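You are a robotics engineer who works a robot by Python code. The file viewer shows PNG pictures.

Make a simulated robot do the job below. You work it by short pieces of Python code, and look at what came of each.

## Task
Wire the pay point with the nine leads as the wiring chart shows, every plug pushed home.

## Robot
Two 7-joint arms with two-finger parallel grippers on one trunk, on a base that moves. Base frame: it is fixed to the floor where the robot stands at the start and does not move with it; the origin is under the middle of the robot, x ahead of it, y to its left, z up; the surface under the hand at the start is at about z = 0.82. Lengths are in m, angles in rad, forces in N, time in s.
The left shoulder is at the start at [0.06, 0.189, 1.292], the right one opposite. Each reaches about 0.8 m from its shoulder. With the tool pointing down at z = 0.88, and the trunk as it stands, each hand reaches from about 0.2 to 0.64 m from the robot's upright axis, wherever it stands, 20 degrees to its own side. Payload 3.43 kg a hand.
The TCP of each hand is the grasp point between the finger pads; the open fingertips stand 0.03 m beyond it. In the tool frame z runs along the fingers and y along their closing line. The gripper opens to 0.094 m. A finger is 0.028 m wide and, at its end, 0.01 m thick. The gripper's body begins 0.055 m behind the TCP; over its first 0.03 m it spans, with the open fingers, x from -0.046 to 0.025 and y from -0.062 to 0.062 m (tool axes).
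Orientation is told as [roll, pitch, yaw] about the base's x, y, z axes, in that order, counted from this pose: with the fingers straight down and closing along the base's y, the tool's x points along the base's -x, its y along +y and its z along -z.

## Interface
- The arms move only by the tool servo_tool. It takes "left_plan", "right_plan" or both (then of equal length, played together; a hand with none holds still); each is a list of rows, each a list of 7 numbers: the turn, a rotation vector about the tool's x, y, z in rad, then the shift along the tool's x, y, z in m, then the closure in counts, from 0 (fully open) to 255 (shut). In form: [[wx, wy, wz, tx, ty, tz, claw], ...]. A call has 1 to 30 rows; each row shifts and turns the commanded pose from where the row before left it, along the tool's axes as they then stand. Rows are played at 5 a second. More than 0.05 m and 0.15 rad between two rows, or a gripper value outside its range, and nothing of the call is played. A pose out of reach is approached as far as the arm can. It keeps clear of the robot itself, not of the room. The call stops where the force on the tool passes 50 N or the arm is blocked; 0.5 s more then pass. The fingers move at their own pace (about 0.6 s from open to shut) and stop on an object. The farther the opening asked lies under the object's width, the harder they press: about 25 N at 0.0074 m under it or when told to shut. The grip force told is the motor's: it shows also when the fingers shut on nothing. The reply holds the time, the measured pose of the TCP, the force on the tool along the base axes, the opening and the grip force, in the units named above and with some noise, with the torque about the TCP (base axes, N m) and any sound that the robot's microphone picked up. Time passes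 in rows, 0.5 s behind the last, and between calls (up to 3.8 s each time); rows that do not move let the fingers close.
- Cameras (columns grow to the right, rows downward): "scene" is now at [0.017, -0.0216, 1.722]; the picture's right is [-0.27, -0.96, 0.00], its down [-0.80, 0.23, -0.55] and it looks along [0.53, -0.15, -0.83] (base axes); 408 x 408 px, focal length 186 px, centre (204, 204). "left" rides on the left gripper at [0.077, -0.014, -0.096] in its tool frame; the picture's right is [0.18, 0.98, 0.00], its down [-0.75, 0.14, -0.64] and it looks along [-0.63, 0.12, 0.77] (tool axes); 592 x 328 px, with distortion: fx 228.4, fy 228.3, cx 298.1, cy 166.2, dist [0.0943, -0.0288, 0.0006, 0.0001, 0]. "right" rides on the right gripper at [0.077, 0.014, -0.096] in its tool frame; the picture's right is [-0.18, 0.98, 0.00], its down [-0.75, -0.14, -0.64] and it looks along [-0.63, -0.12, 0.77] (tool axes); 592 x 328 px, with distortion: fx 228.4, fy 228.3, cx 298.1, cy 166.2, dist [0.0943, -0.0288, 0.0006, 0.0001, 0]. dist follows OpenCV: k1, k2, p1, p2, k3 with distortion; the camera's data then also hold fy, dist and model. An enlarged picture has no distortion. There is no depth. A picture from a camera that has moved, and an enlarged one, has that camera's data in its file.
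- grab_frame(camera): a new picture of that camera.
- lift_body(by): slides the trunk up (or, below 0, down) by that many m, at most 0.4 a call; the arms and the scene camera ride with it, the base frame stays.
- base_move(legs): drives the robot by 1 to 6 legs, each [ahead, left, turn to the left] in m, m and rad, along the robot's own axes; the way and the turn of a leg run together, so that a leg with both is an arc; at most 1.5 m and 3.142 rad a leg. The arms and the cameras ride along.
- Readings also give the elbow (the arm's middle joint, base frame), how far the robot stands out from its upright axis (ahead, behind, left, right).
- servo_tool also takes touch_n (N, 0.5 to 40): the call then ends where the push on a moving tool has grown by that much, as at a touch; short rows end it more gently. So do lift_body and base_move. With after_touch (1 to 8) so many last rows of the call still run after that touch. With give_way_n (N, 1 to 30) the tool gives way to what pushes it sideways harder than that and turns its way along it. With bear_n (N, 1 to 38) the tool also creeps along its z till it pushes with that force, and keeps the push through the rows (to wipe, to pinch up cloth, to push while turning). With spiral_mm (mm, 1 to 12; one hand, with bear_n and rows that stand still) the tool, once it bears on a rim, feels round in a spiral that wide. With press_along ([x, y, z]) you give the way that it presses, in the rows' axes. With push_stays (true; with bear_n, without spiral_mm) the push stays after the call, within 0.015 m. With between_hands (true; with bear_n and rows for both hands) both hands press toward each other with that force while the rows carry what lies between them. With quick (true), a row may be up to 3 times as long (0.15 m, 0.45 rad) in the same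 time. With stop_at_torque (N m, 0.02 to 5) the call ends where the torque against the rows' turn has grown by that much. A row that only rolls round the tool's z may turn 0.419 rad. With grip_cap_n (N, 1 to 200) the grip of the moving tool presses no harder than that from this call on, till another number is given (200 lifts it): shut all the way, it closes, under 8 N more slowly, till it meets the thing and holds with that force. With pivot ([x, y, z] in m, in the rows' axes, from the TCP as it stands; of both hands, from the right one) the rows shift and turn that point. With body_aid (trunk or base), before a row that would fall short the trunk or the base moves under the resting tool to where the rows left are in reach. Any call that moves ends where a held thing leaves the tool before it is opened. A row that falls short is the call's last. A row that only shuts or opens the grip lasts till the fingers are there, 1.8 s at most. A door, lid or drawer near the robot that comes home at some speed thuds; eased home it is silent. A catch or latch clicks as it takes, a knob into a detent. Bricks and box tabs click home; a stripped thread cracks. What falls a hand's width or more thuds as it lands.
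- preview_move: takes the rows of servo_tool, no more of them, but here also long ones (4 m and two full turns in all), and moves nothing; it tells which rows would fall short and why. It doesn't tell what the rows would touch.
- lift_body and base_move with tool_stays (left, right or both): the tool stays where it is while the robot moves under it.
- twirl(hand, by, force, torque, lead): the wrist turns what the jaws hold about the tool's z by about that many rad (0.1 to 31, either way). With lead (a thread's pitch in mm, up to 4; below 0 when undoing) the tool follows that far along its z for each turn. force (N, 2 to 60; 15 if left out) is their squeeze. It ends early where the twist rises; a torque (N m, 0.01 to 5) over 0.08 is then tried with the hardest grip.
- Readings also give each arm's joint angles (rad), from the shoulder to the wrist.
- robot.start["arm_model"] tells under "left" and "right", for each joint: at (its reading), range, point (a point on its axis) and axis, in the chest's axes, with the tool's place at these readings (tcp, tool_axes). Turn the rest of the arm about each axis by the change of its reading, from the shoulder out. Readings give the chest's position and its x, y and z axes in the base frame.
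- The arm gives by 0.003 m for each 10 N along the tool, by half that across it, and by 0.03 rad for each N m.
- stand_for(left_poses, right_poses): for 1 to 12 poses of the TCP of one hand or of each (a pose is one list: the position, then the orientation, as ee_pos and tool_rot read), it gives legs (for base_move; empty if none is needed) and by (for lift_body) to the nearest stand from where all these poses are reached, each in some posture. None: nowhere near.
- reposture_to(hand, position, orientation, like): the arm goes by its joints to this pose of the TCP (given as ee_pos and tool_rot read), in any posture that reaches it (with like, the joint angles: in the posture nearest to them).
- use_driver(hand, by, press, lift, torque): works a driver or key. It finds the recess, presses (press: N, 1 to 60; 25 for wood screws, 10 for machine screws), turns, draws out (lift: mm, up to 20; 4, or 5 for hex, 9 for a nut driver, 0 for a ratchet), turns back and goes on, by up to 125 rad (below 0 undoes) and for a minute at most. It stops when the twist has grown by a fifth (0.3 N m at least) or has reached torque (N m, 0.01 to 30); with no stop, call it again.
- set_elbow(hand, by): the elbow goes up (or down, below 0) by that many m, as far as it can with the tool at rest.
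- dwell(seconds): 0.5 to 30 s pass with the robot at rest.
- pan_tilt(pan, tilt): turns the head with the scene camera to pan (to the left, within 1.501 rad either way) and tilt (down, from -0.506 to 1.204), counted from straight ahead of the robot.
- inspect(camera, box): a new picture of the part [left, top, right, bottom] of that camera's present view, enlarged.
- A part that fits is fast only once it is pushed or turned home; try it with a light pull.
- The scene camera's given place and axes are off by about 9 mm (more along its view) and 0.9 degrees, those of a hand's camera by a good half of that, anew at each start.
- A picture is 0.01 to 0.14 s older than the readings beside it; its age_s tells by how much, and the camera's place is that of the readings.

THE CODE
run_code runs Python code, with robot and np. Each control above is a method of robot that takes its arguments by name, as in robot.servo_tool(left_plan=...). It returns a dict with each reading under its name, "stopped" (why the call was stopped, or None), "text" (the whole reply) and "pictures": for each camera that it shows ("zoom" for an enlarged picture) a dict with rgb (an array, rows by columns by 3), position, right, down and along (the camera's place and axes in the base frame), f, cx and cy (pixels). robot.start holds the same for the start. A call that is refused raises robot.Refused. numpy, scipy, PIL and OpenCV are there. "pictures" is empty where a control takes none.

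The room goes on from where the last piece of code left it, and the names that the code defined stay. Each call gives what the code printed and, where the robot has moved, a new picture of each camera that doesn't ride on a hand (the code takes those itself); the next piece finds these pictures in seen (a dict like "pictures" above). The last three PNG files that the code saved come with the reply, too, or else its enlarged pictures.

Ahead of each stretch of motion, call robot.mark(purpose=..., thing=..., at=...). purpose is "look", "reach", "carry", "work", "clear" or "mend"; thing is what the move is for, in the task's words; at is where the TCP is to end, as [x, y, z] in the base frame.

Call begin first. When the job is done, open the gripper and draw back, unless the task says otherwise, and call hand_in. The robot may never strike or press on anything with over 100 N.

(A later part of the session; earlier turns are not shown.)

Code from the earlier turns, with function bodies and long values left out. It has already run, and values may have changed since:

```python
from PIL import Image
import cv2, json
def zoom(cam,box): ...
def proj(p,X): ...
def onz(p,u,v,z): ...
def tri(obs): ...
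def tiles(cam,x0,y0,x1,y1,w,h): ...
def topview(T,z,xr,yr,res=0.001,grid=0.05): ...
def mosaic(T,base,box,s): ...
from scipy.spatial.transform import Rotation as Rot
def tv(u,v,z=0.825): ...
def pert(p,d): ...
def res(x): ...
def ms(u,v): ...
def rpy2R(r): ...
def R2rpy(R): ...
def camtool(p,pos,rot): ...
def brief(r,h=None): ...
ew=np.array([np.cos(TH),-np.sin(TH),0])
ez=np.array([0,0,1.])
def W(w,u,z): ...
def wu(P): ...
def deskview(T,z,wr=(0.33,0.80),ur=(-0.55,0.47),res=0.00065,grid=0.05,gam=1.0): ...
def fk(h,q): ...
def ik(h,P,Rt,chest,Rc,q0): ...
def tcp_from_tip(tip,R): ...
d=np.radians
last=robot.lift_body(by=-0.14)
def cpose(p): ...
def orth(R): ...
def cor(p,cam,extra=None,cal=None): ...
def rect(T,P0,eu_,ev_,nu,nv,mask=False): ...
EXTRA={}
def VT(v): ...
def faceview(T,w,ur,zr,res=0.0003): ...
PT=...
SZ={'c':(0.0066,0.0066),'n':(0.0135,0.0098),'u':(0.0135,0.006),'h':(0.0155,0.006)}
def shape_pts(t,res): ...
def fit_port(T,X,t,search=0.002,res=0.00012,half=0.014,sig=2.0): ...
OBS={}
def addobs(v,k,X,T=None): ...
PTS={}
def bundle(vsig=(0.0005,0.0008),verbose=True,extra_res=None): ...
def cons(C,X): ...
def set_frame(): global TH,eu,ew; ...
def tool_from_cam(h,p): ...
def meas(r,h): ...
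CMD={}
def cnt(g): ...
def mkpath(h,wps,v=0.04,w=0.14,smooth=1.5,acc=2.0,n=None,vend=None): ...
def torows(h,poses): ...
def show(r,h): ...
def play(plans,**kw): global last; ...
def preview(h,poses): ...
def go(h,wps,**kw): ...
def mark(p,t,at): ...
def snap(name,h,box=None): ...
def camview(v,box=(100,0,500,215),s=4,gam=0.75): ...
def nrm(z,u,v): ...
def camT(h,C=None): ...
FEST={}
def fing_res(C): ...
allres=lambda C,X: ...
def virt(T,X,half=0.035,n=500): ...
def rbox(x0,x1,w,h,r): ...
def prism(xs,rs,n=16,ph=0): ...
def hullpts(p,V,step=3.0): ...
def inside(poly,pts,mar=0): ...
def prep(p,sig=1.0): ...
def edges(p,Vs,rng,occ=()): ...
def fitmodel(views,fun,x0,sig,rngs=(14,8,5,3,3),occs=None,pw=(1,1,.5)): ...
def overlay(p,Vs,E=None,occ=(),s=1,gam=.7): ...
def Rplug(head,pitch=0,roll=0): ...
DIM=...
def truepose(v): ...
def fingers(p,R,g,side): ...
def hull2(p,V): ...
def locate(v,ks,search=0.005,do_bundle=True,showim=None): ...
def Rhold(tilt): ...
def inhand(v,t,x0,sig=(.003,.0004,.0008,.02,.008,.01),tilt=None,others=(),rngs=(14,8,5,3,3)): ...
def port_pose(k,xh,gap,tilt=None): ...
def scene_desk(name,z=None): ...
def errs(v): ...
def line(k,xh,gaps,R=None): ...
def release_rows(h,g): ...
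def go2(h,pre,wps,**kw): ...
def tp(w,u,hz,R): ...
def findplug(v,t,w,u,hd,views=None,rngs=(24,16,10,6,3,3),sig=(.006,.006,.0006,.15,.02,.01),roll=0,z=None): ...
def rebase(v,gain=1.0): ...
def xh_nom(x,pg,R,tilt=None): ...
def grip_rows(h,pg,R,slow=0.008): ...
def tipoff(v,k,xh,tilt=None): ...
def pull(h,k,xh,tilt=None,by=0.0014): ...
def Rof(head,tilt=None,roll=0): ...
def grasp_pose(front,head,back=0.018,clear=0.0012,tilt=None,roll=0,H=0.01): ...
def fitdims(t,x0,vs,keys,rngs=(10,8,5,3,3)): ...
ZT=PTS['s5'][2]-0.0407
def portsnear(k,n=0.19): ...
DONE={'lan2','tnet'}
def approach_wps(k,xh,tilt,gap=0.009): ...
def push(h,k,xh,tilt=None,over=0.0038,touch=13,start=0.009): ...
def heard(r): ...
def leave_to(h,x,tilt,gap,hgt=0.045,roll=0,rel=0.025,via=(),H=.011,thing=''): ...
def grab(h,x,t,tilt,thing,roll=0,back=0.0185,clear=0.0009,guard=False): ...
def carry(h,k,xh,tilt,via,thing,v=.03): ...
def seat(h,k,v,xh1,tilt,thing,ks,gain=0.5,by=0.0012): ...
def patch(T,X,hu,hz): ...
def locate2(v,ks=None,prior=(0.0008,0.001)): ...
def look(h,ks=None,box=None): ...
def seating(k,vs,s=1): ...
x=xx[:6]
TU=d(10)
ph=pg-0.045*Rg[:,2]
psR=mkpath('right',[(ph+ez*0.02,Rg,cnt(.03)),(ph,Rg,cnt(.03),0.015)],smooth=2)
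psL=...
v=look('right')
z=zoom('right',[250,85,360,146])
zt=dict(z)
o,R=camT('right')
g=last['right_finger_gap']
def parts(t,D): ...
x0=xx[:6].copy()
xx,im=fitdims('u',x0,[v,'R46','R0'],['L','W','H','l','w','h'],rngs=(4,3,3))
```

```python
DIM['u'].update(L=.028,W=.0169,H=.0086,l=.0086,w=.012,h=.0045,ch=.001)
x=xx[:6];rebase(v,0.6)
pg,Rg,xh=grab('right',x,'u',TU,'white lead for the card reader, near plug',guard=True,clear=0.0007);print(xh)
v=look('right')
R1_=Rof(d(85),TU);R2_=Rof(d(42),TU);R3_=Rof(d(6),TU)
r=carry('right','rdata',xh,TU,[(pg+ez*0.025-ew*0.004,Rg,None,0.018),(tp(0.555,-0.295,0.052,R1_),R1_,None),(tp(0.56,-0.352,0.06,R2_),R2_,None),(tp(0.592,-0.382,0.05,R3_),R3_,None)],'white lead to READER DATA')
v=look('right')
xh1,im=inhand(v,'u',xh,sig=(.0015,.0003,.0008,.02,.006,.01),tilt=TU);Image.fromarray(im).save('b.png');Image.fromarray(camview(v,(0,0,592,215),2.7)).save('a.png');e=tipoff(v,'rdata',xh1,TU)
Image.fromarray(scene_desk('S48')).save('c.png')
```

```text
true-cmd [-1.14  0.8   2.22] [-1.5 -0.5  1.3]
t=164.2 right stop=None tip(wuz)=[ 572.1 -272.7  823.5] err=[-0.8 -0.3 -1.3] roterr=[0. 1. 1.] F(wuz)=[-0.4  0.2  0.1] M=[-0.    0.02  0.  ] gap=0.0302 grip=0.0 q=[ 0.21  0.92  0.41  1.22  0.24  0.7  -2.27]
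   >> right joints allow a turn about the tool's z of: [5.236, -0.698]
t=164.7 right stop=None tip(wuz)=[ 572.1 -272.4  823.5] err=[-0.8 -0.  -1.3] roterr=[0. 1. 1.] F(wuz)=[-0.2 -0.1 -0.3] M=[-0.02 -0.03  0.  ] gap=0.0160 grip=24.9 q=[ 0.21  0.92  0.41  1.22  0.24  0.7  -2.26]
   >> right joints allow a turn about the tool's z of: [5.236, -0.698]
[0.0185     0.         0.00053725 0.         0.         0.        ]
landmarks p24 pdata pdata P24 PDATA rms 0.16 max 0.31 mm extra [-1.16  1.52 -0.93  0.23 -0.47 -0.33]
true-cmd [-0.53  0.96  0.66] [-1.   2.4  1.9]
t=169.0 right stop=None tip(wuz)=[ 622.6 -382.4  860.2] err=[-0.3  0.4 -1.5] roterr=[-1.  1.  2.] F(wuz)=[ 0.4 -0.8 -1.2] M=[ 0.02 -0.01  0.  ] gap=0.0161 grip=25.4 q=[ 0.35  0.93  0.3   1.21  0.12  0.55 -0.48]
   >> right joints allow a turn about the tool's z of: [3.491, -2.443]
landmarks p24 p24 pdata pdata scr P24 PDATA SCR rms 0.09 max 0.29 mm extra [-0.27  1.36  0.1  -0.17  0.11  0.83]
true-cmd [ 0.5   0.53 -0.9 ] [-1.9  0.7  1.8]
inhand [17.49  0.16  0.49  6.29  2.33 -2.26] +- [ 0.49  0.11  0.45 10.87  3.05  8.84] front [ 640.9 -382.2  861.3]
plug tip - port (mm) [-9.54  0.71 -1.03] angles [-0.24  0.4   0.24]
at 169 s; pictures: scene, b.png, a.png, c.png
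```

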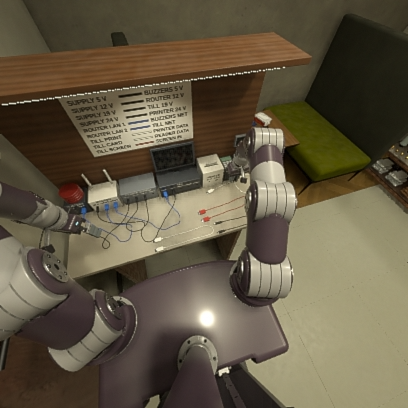

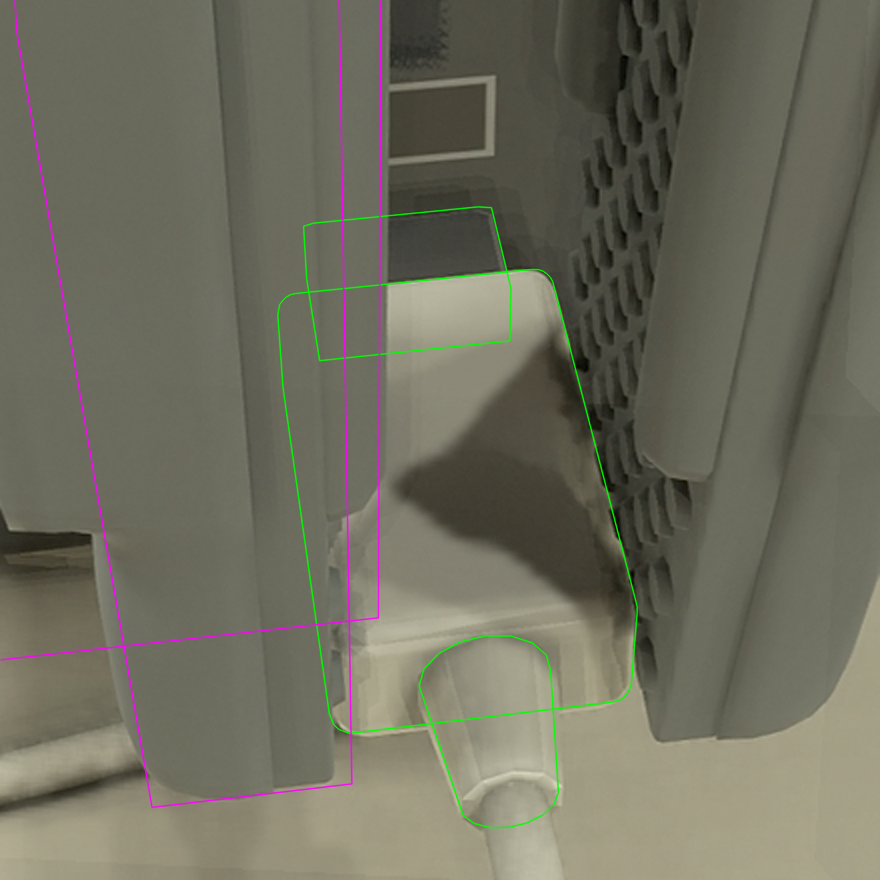

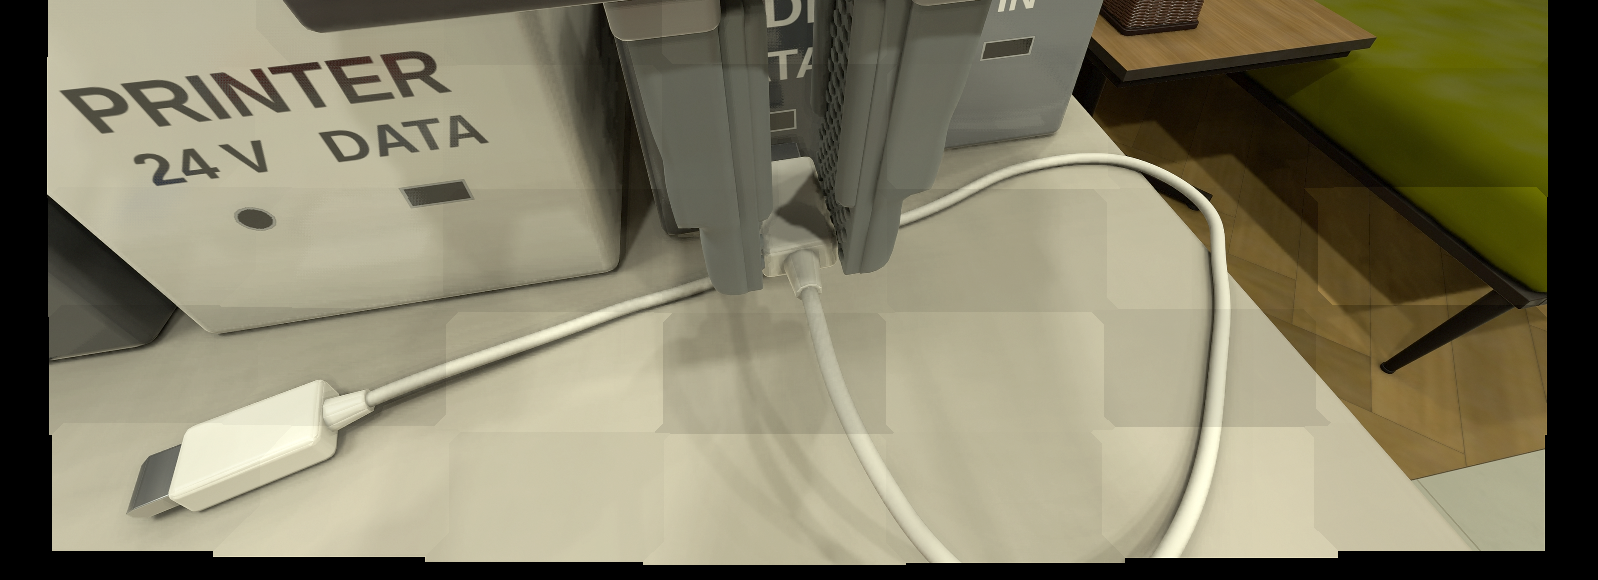

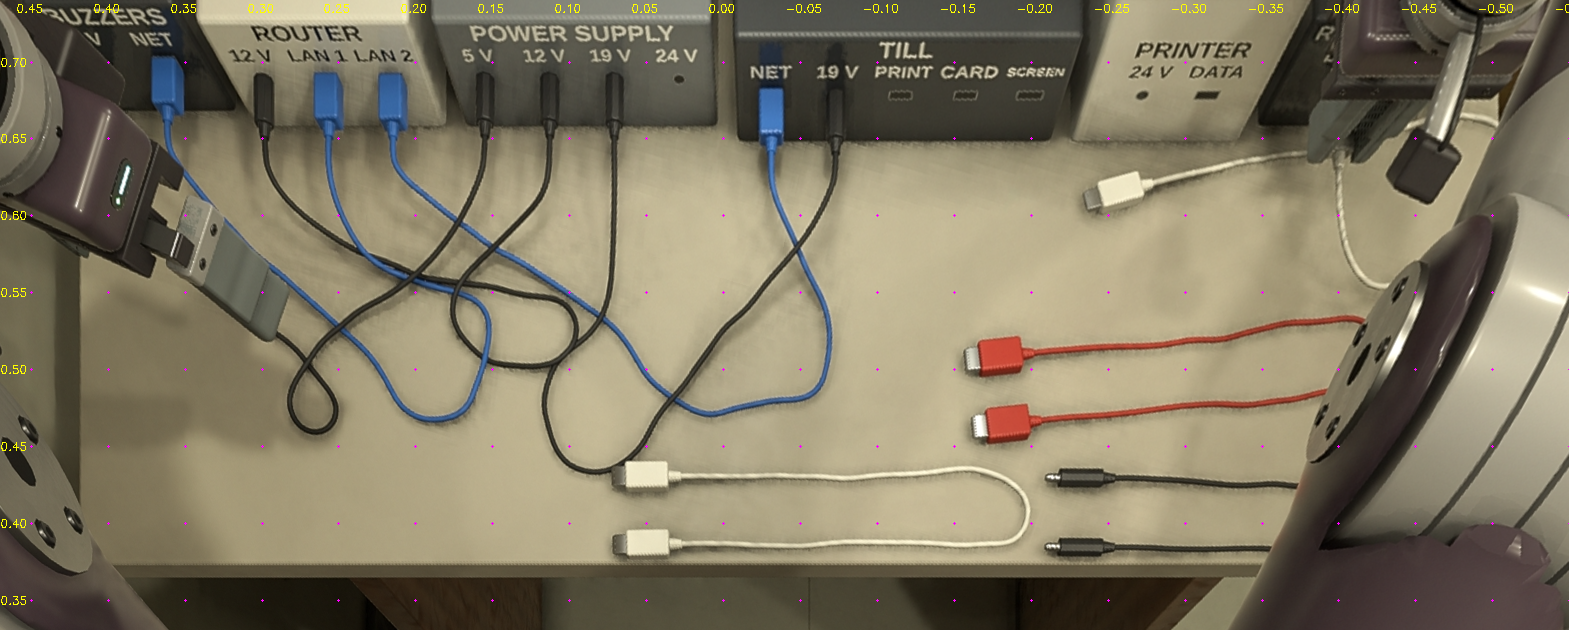

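```python
xh=xh1.copy();xh[0]+=.0002;xh[2]-=.0002;xh[3:]*=.5
rebase(v,0.6)
mark('work','white plug into READER DATA',port_pose('rdata',xh,-.0086,TU)[0])
r=play({'right':[(*port_pose('rdata',xh,g,TU),255) for g in(.0065,.004,.002)]})
v=look('right');e=tipoff(v,'rdata',xh,TU)
def mouth(v,k,xh,tilt):
    p,R=truepose(v);Rh=R@Rhold(tilt);B=Rh@Rot.from_euler('xyz',[xh[5],xh[3],xh[4]]).as_matrix();a=p+.03*R[:,2]+Rh@xh[:3]
    q=virt(VT(v),PTS[k],.012,400);im=overlay(q,[a+V@B.T for V in parts(PT[k],DIM[PT[k]])][:2]+[PTS[k]+rbox(0,1e-5,*SZ[PT[k]],0)@Rplug(0).T],s=2)
    return np.hstack([im,overlay(q,[],s=2)])
Image.fromarray(mouth(v,'rdata',xh,TU)).save('a.png')
```

```text
true-cmd [ 0.5   0.53 -0.9 ] [-1.9  0.7  1.8]
t=169.9 right stop=None tip(wuz)=[ 629.7 -381.8  860.4] err=[-0.9  1.3 -1.5] roterr=[-1.  4.  3.] F(wuz)=[ 0.1  0.6 -0.6] M=[ 0.02  0.02 -0.01] gap=0.0161 grip=25.2 q=[ 0.34  0.95  0.28  1.18  0.12  0.57 -0.47]
   >> right joints allow a turn about the tool's z of: [3.491, -2.443]
landmarks p24 p24 pdata pdata scr scr P24 PDATA SCR rms 0.10 max 0.34 mm extra [-0.16  0.18  0.59 -0.08  0.01  0.32]
true-cmd [-0.29  0.7   0.43] [-2.3  4.7  3.4]
plug tip - port (mm) [-2.43  0.74  0.28] angles [-0.13  0.27  0.19]
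at 170 s; pictures: scene, a.png
```

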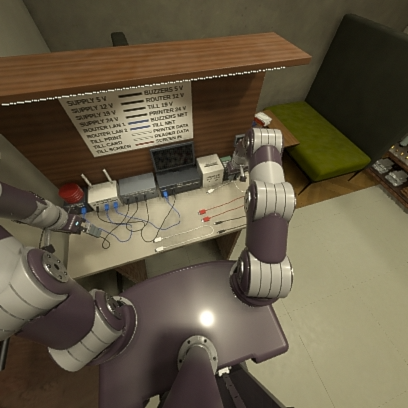

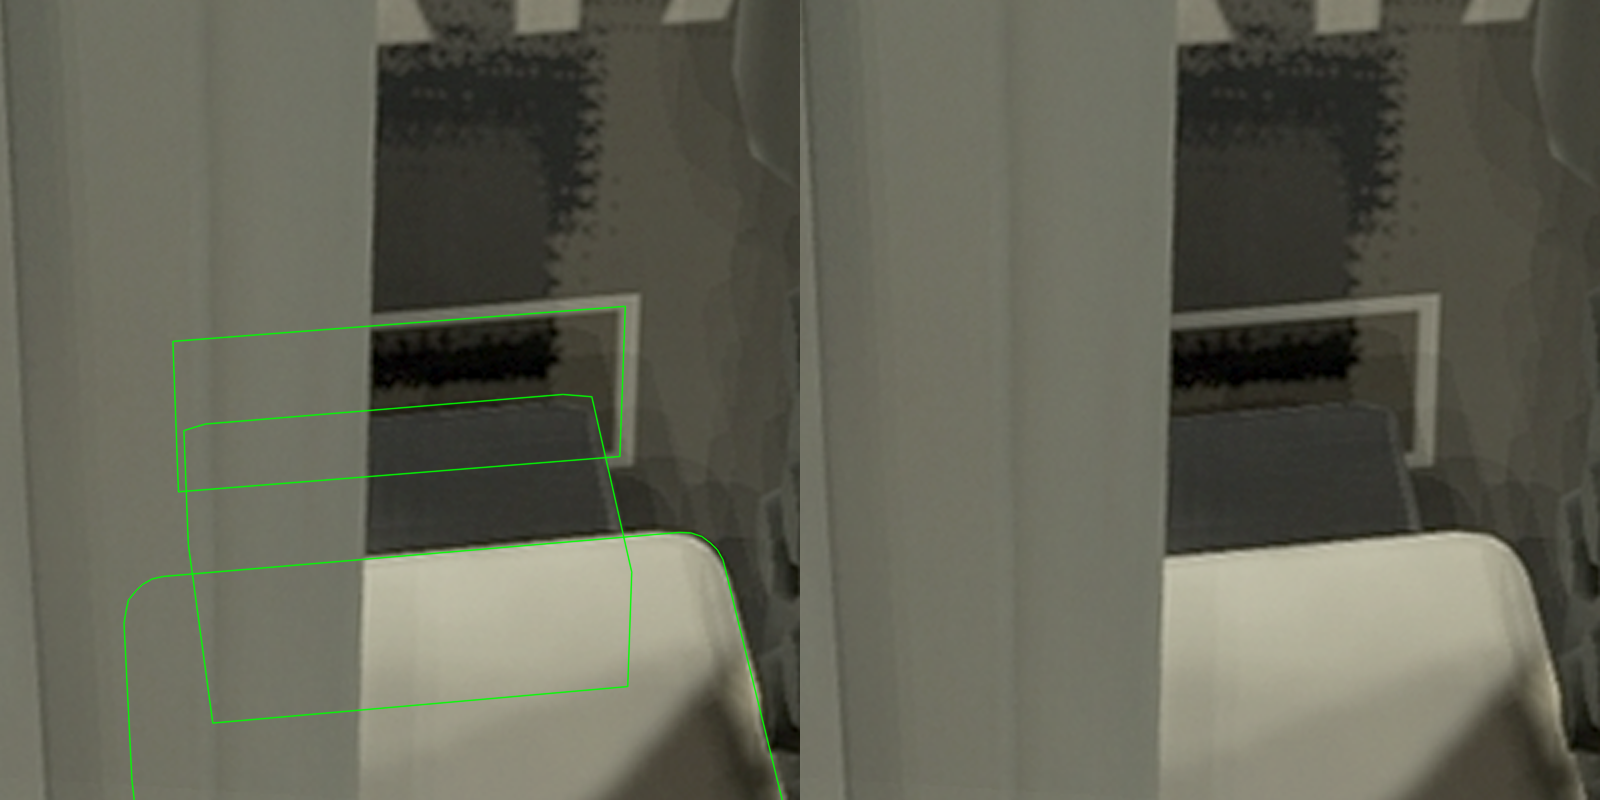

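```python
def seat(h,k,v,xh,tilt,thing,gain=0.6,by=0.002,start=0.009,over=0.0042):
    rebase(v,gain)
    mark('work',thing,port_pose(k,xh,-DIM[PT[k]]['l'],tilt)[0])
    r=push(h,k,xh,tilt,start=start,over=over,touch=15);ok=heard(r)
    v=look(h);e=tipoff(v,k,xh,tilt)
    if ok and not r['stopped']:
        r=pull(h,k,xh,tilt,by=by);DONE.add(k)
    Image.fromarray(camview(v)).save('a.png')
    return ok,v
ok,v=seat('right','rdata',v,xh,TU,'white plug into READER DATA',gain=0.75,start=0.002)
```

```text
true-cmd [-0.29  0.7   0.43] [-2.3  4.7  3.4]
t=172.3 right stop=None tip(wuz)=[ 642.1 -382.5  861. ] err=[-2.9  0.4 -0.8] roterr=[ 7.  3. -4.] F(wuz)=[-9.2  1.6  2.7] M=[ 0.06  0.18 -0.01] gap=0.0161 grip=24.7 q=[ 0.34  1.    0.25  1.12  0.12  0.62 -0.46]
   >> right joints allow a turn about the tool's z of: [3.491, -2.443] | heard: snap
landmarks p24 pdata pdata scr scr P24 PDATA SCR rms 0.09 max 0.24 mm extra [-0.66  0.71 -0.56 -0.18 -0.39  0.7 ]
true-cmd [-3.44 -0.07  0.34] [ 5.7  3.7 -4.1]
plug tip - port (mm) [ 8.8  -0.03  0.23] angles [ 0.33  0.21 -0.24]
t=173.2 right stop=None tip(wuz)=[ 642.1 -382.5  860.8] err=[ 2.6  0.4 -1.1] roterr=[ 2. -8. -4.] F(wuz)=[ 3.1  1.1 -0.8] M=[ 0.06 -0.03  0.02] gap=0.0161 grip=25.4 q=[ 0.34  0.98  0.26  1.14  0.13  0.59 -0.47]
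   >> right joints allow a turn about the tool's z of: [3.491, -2.443]
mean force None
at 173 s; pictures: scene, a.png
```

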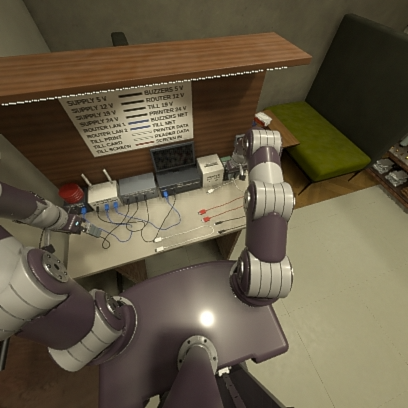

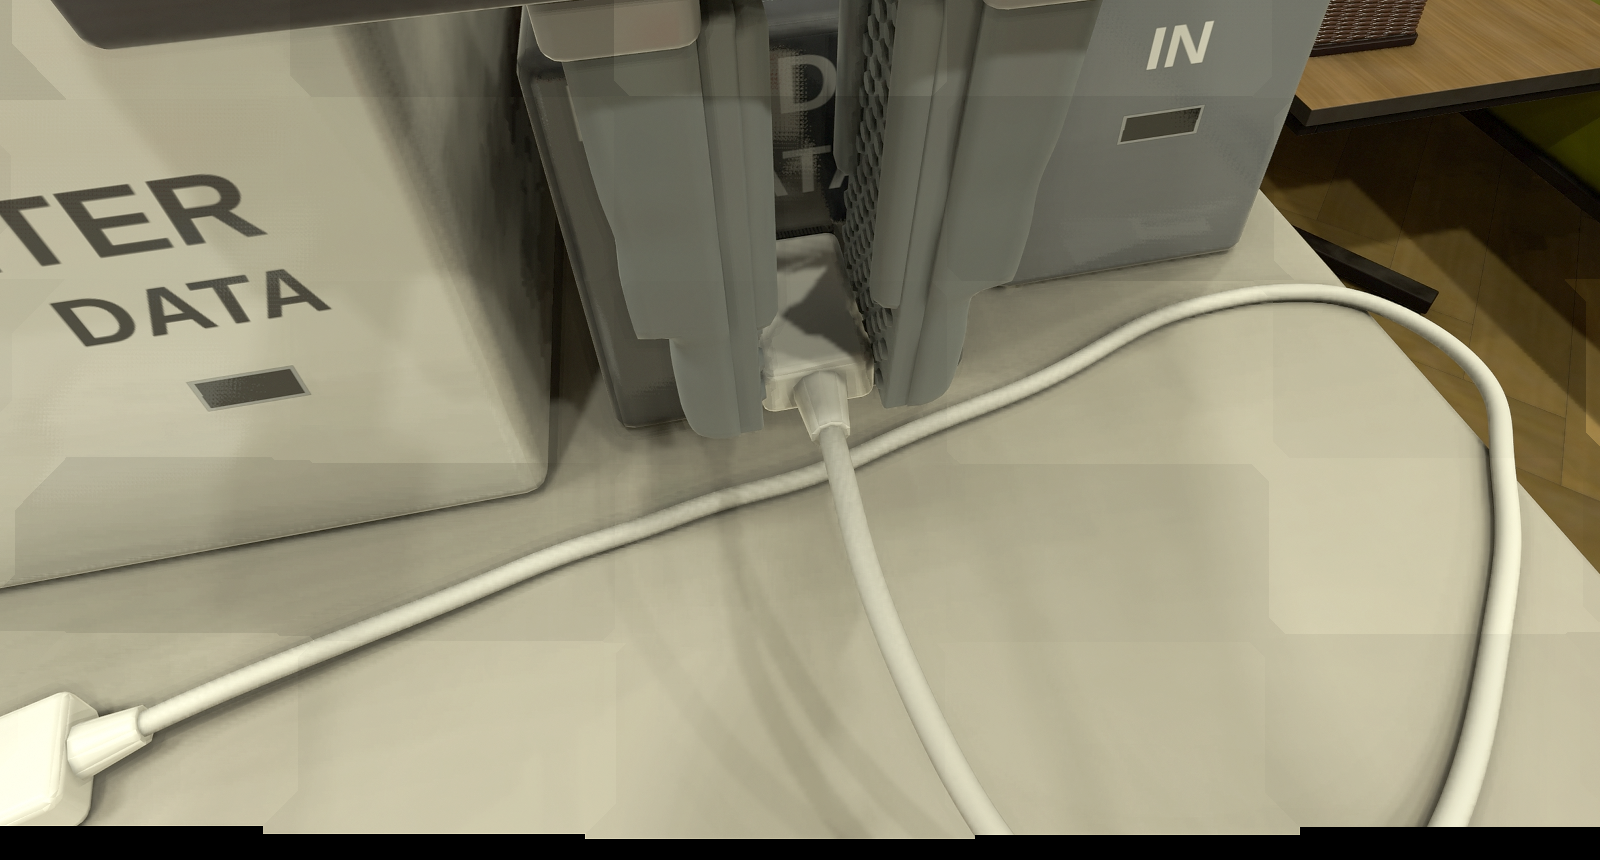

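```python
scene_desk('a.png')
```

```text
at 173 s; pictures: 2527_zoom.png, 2528_zoom.png, 2529_zoom.png
```

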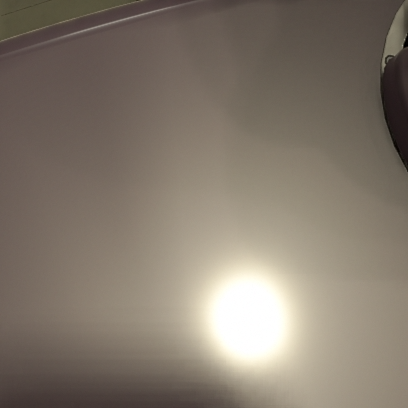

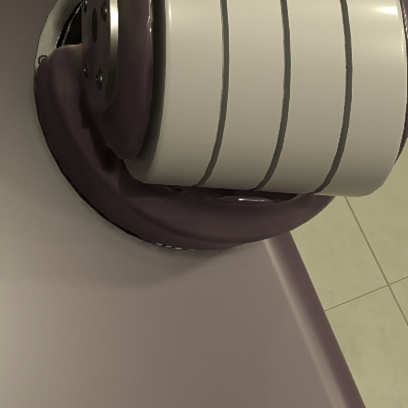

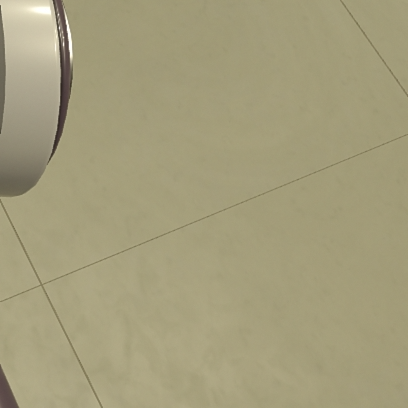

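```python
im=scene_desk('S_a');Image.fromarray(im).save('a.png')
print(v)
im2=deskview(VT(v),ZT+.004,(0.50,0.72),(-0.52,-0.15),0.0003,0.02);Image.fromarray(im2).save('b.png')
Image.fromarray(camview(v)).save('c.png')
```

```text
R49
at 173 s; pictures: a.png, b.png, c.png
```

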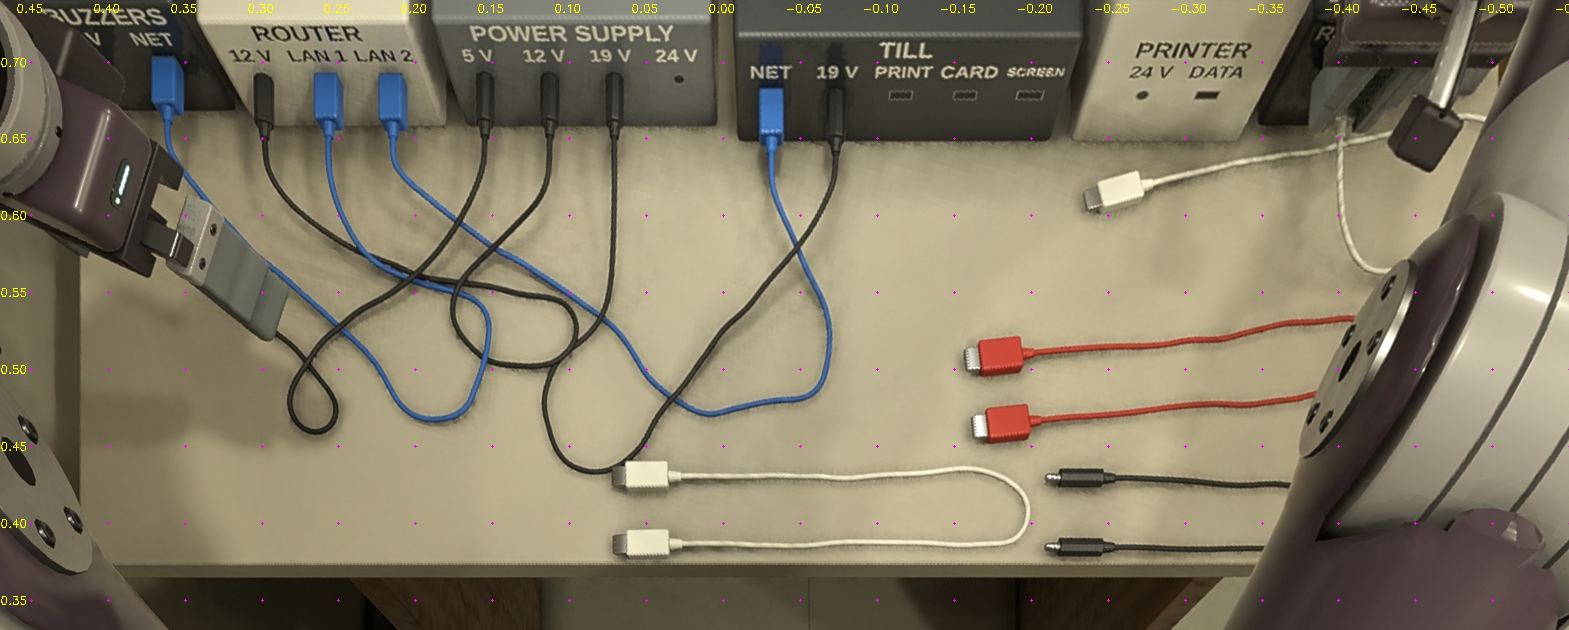

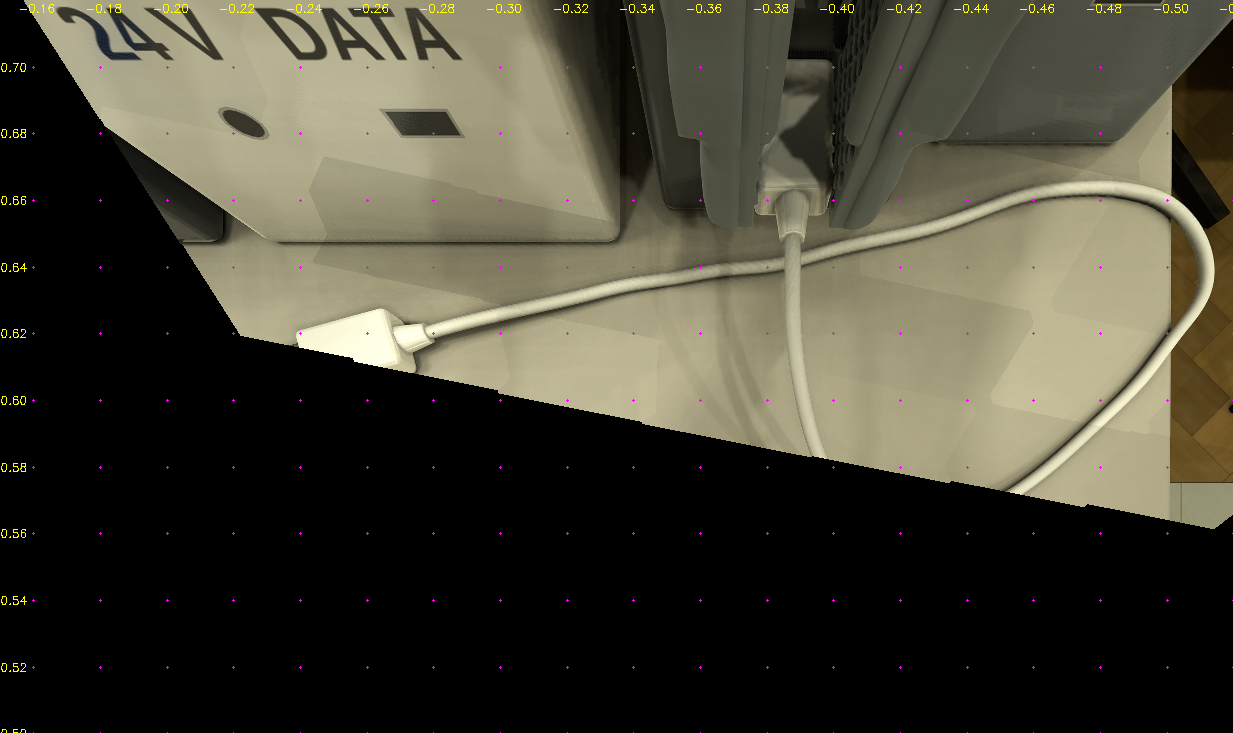

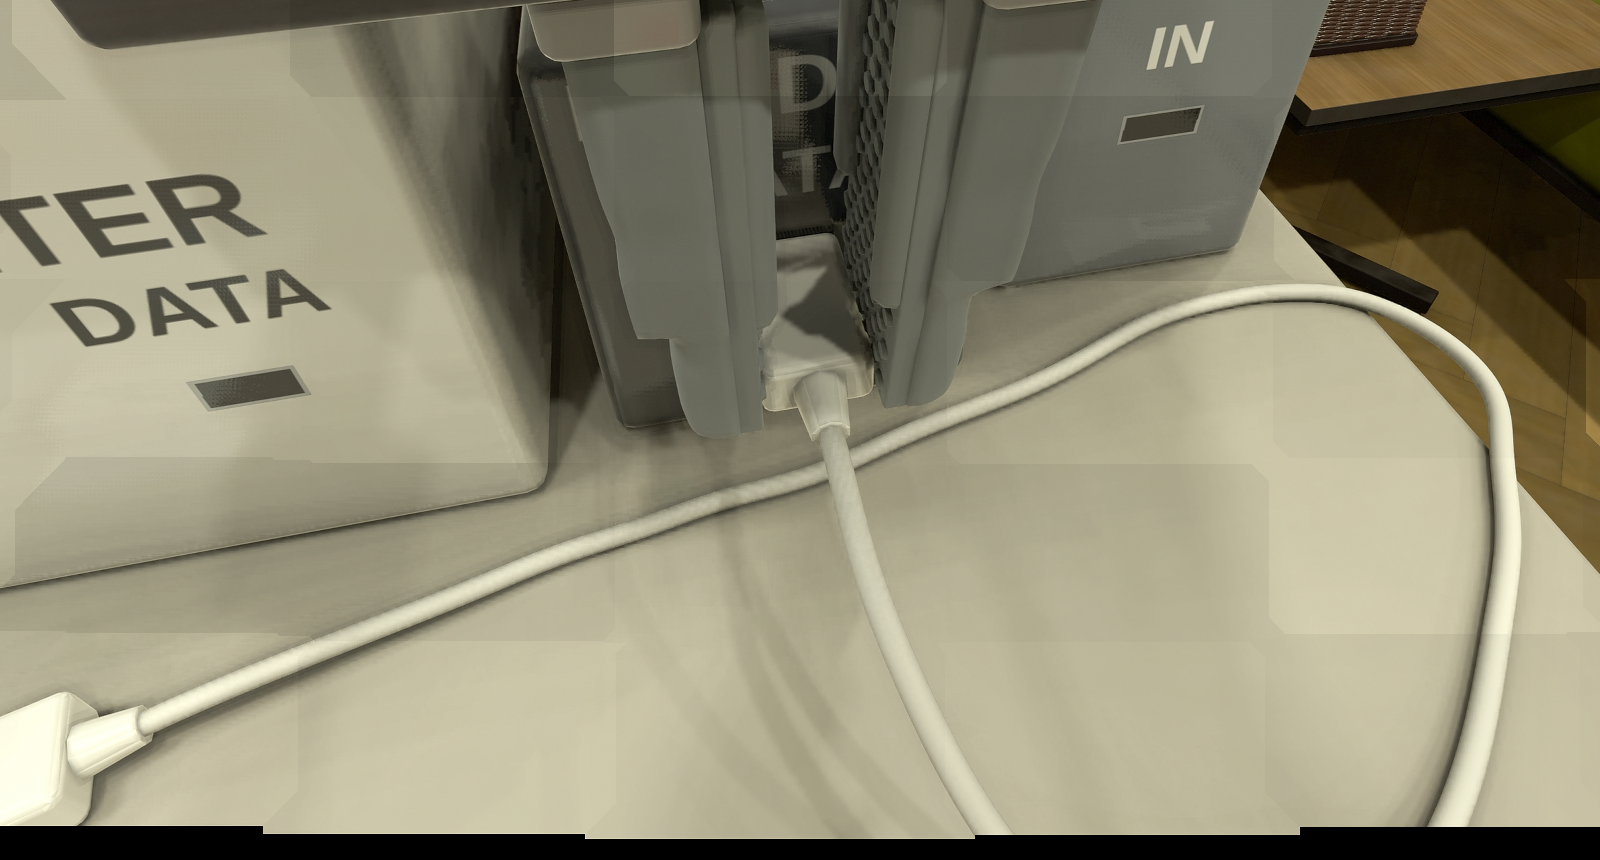

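```python
h='right'
print('now tip',(wu(CMD[h][0]+.03*CMD[h][1][:,2])*1000).round(1))
Rg=Rof(d(90),TU,0)
zt=0.0009+0.014*np.sin(TU)
pg=tp(0.597,-0.2625,zt,Rg);ph=pg-0.045*Rg[:,2]
p0,R0_=CMD[h];Rm=Rof(d(42),TU,0)
wps=[(p0+ez*0.03-ew*0.012,R0_,None,0.02),(tp(0.590,-0.335,0.075,Rm),Rm,cnt(0.032)),(ph+ez*0.012-ew*0.004,Rg,cnt(0.052)),(ph,Rg,cnt(0.058),0.015)]
ps=mkpath(h,wps,v=.04,smooth=2);print(len(ps));preview(h,ps)
mark('reach','white lead, plug for TILL CARD',ph)
r=go2(h,release_rows(h,0.025),wps,v=.04,smooth=2)
v=look(h)
x,im=findplug(v,'u',0.607,-0.244,105)
Image.fromarray(im).save('b.png');Image.fromarray(camview(v)).save('a.png')
p,R=truepose(v);print('tip',(wu(p+.03*R[:,2])*1000).round(1))
```

```text
now tip [ 639.3 -383.   861.9]
16
preview: every row is in reach
rows 17
t=177.2 right stop=None tip(wuz)=[ 596.4 -271.2  869.3] err=[-0.6 -0.9 -0. ] roterr=[ 2. -1.  0.] F(wuz)=[ 0.3 -0.1  0. ] M=[ 0.03 -0.03  0.02] gap=0.0578 grip=0.1 q=[ 0.2   0.86  0.37  1.21  0.25  0.76 -1.99]
   >> right joints allow a turn about the tool's z of: [4.887, -1.047]
landmarks pdata rms 0.05 max 0.05 mm extra [-1.88  2.04 -0.51 -0.37 -0.4  -0.24]
true-cmd [ 0.14 -0.55  0.57] [ 2.6 -1.4 -1.4]
plug [ 610.5 -243.3  825.5] [ 1.05e+02  8.00e-01 -1.00e-01] +- [0.07 0.27 0.32] [0.2 0.5 0.5] height over desk 3.9
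tip [ 597.2 -270.8  869.9]
at 177 s; pictures: scene, b.png, a.png
```

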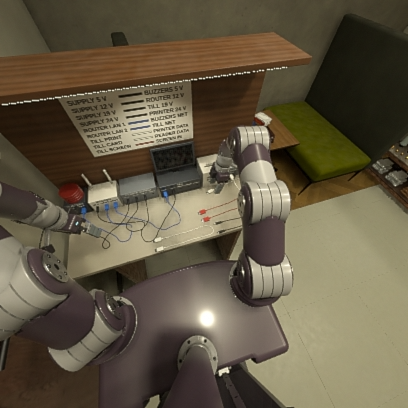

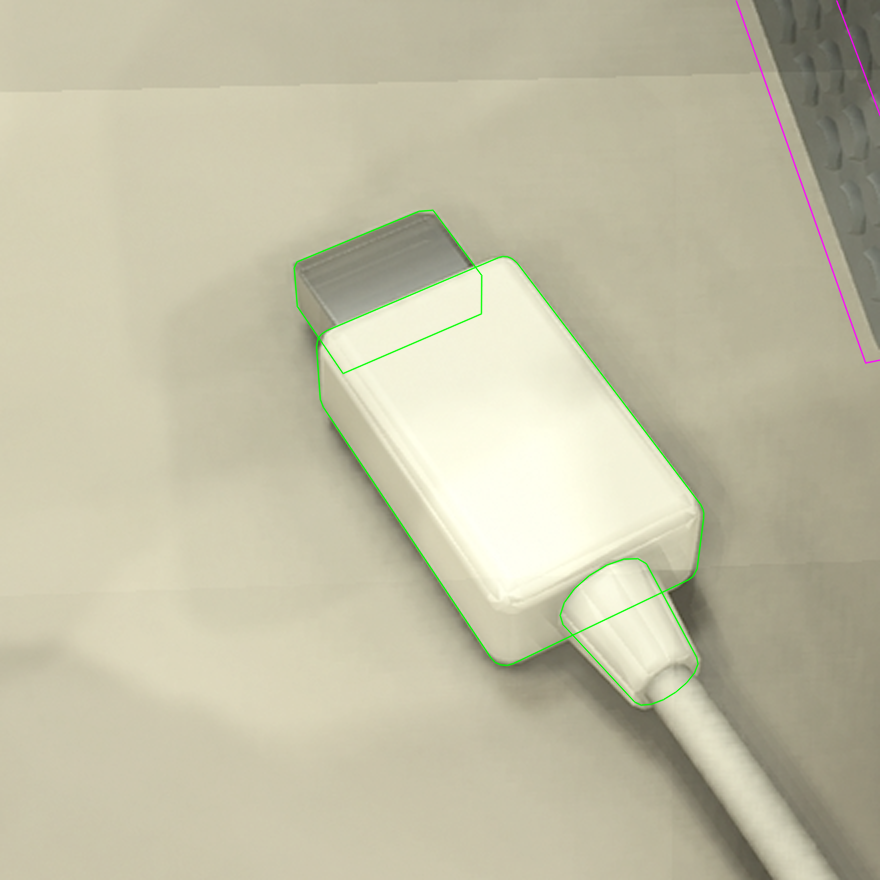

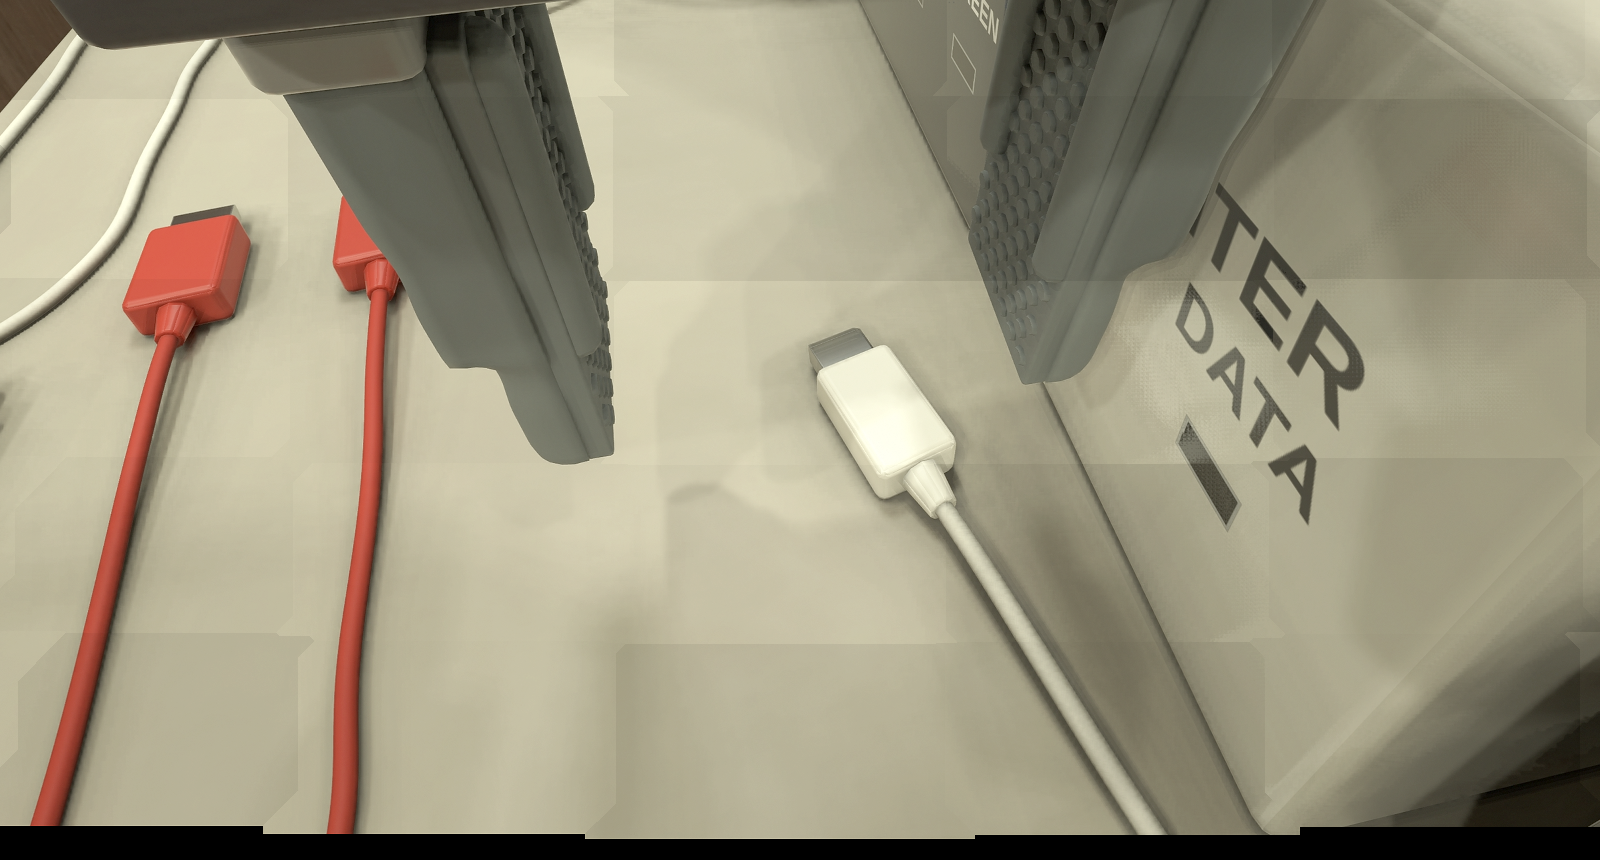

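```python
print({k:(wu(PTS[k])*1000).round(1) for k in('p24','pdata','tscr','tcard')})
z=robot.inspect(camera='scene',box=[190,135,258,203])['pictures']['zoom']
Image.fromarray(cv2.resize(z['rgb'],None,fx=2.5,fy=2.5,interpolation=cv2.INTER_CUBIC)).save('a.png')
Image.fromarray(camview(v,(0,0,592,328),2.6)).save('b.png')
g=robot.grab_frame(camera='left')['pictures']['left'];Image.fromarray(cv2.resize(np.ascontiguousarray(np.rot90(g['rgb'],2)),None,fx=2,fy=2)).save('c.png')
```

```text
{'p24': array([ 648.9, -260.7,  862.2]), 'pdata': array([ 649. , -300.7,  862.2]), 'tscr': array([ 648.9, -191.1,  862.2]), 'tcard': array([ 648.9, -151.1,  862.2])}
at 177 s; pictures: a.png, b.png, c.png
```

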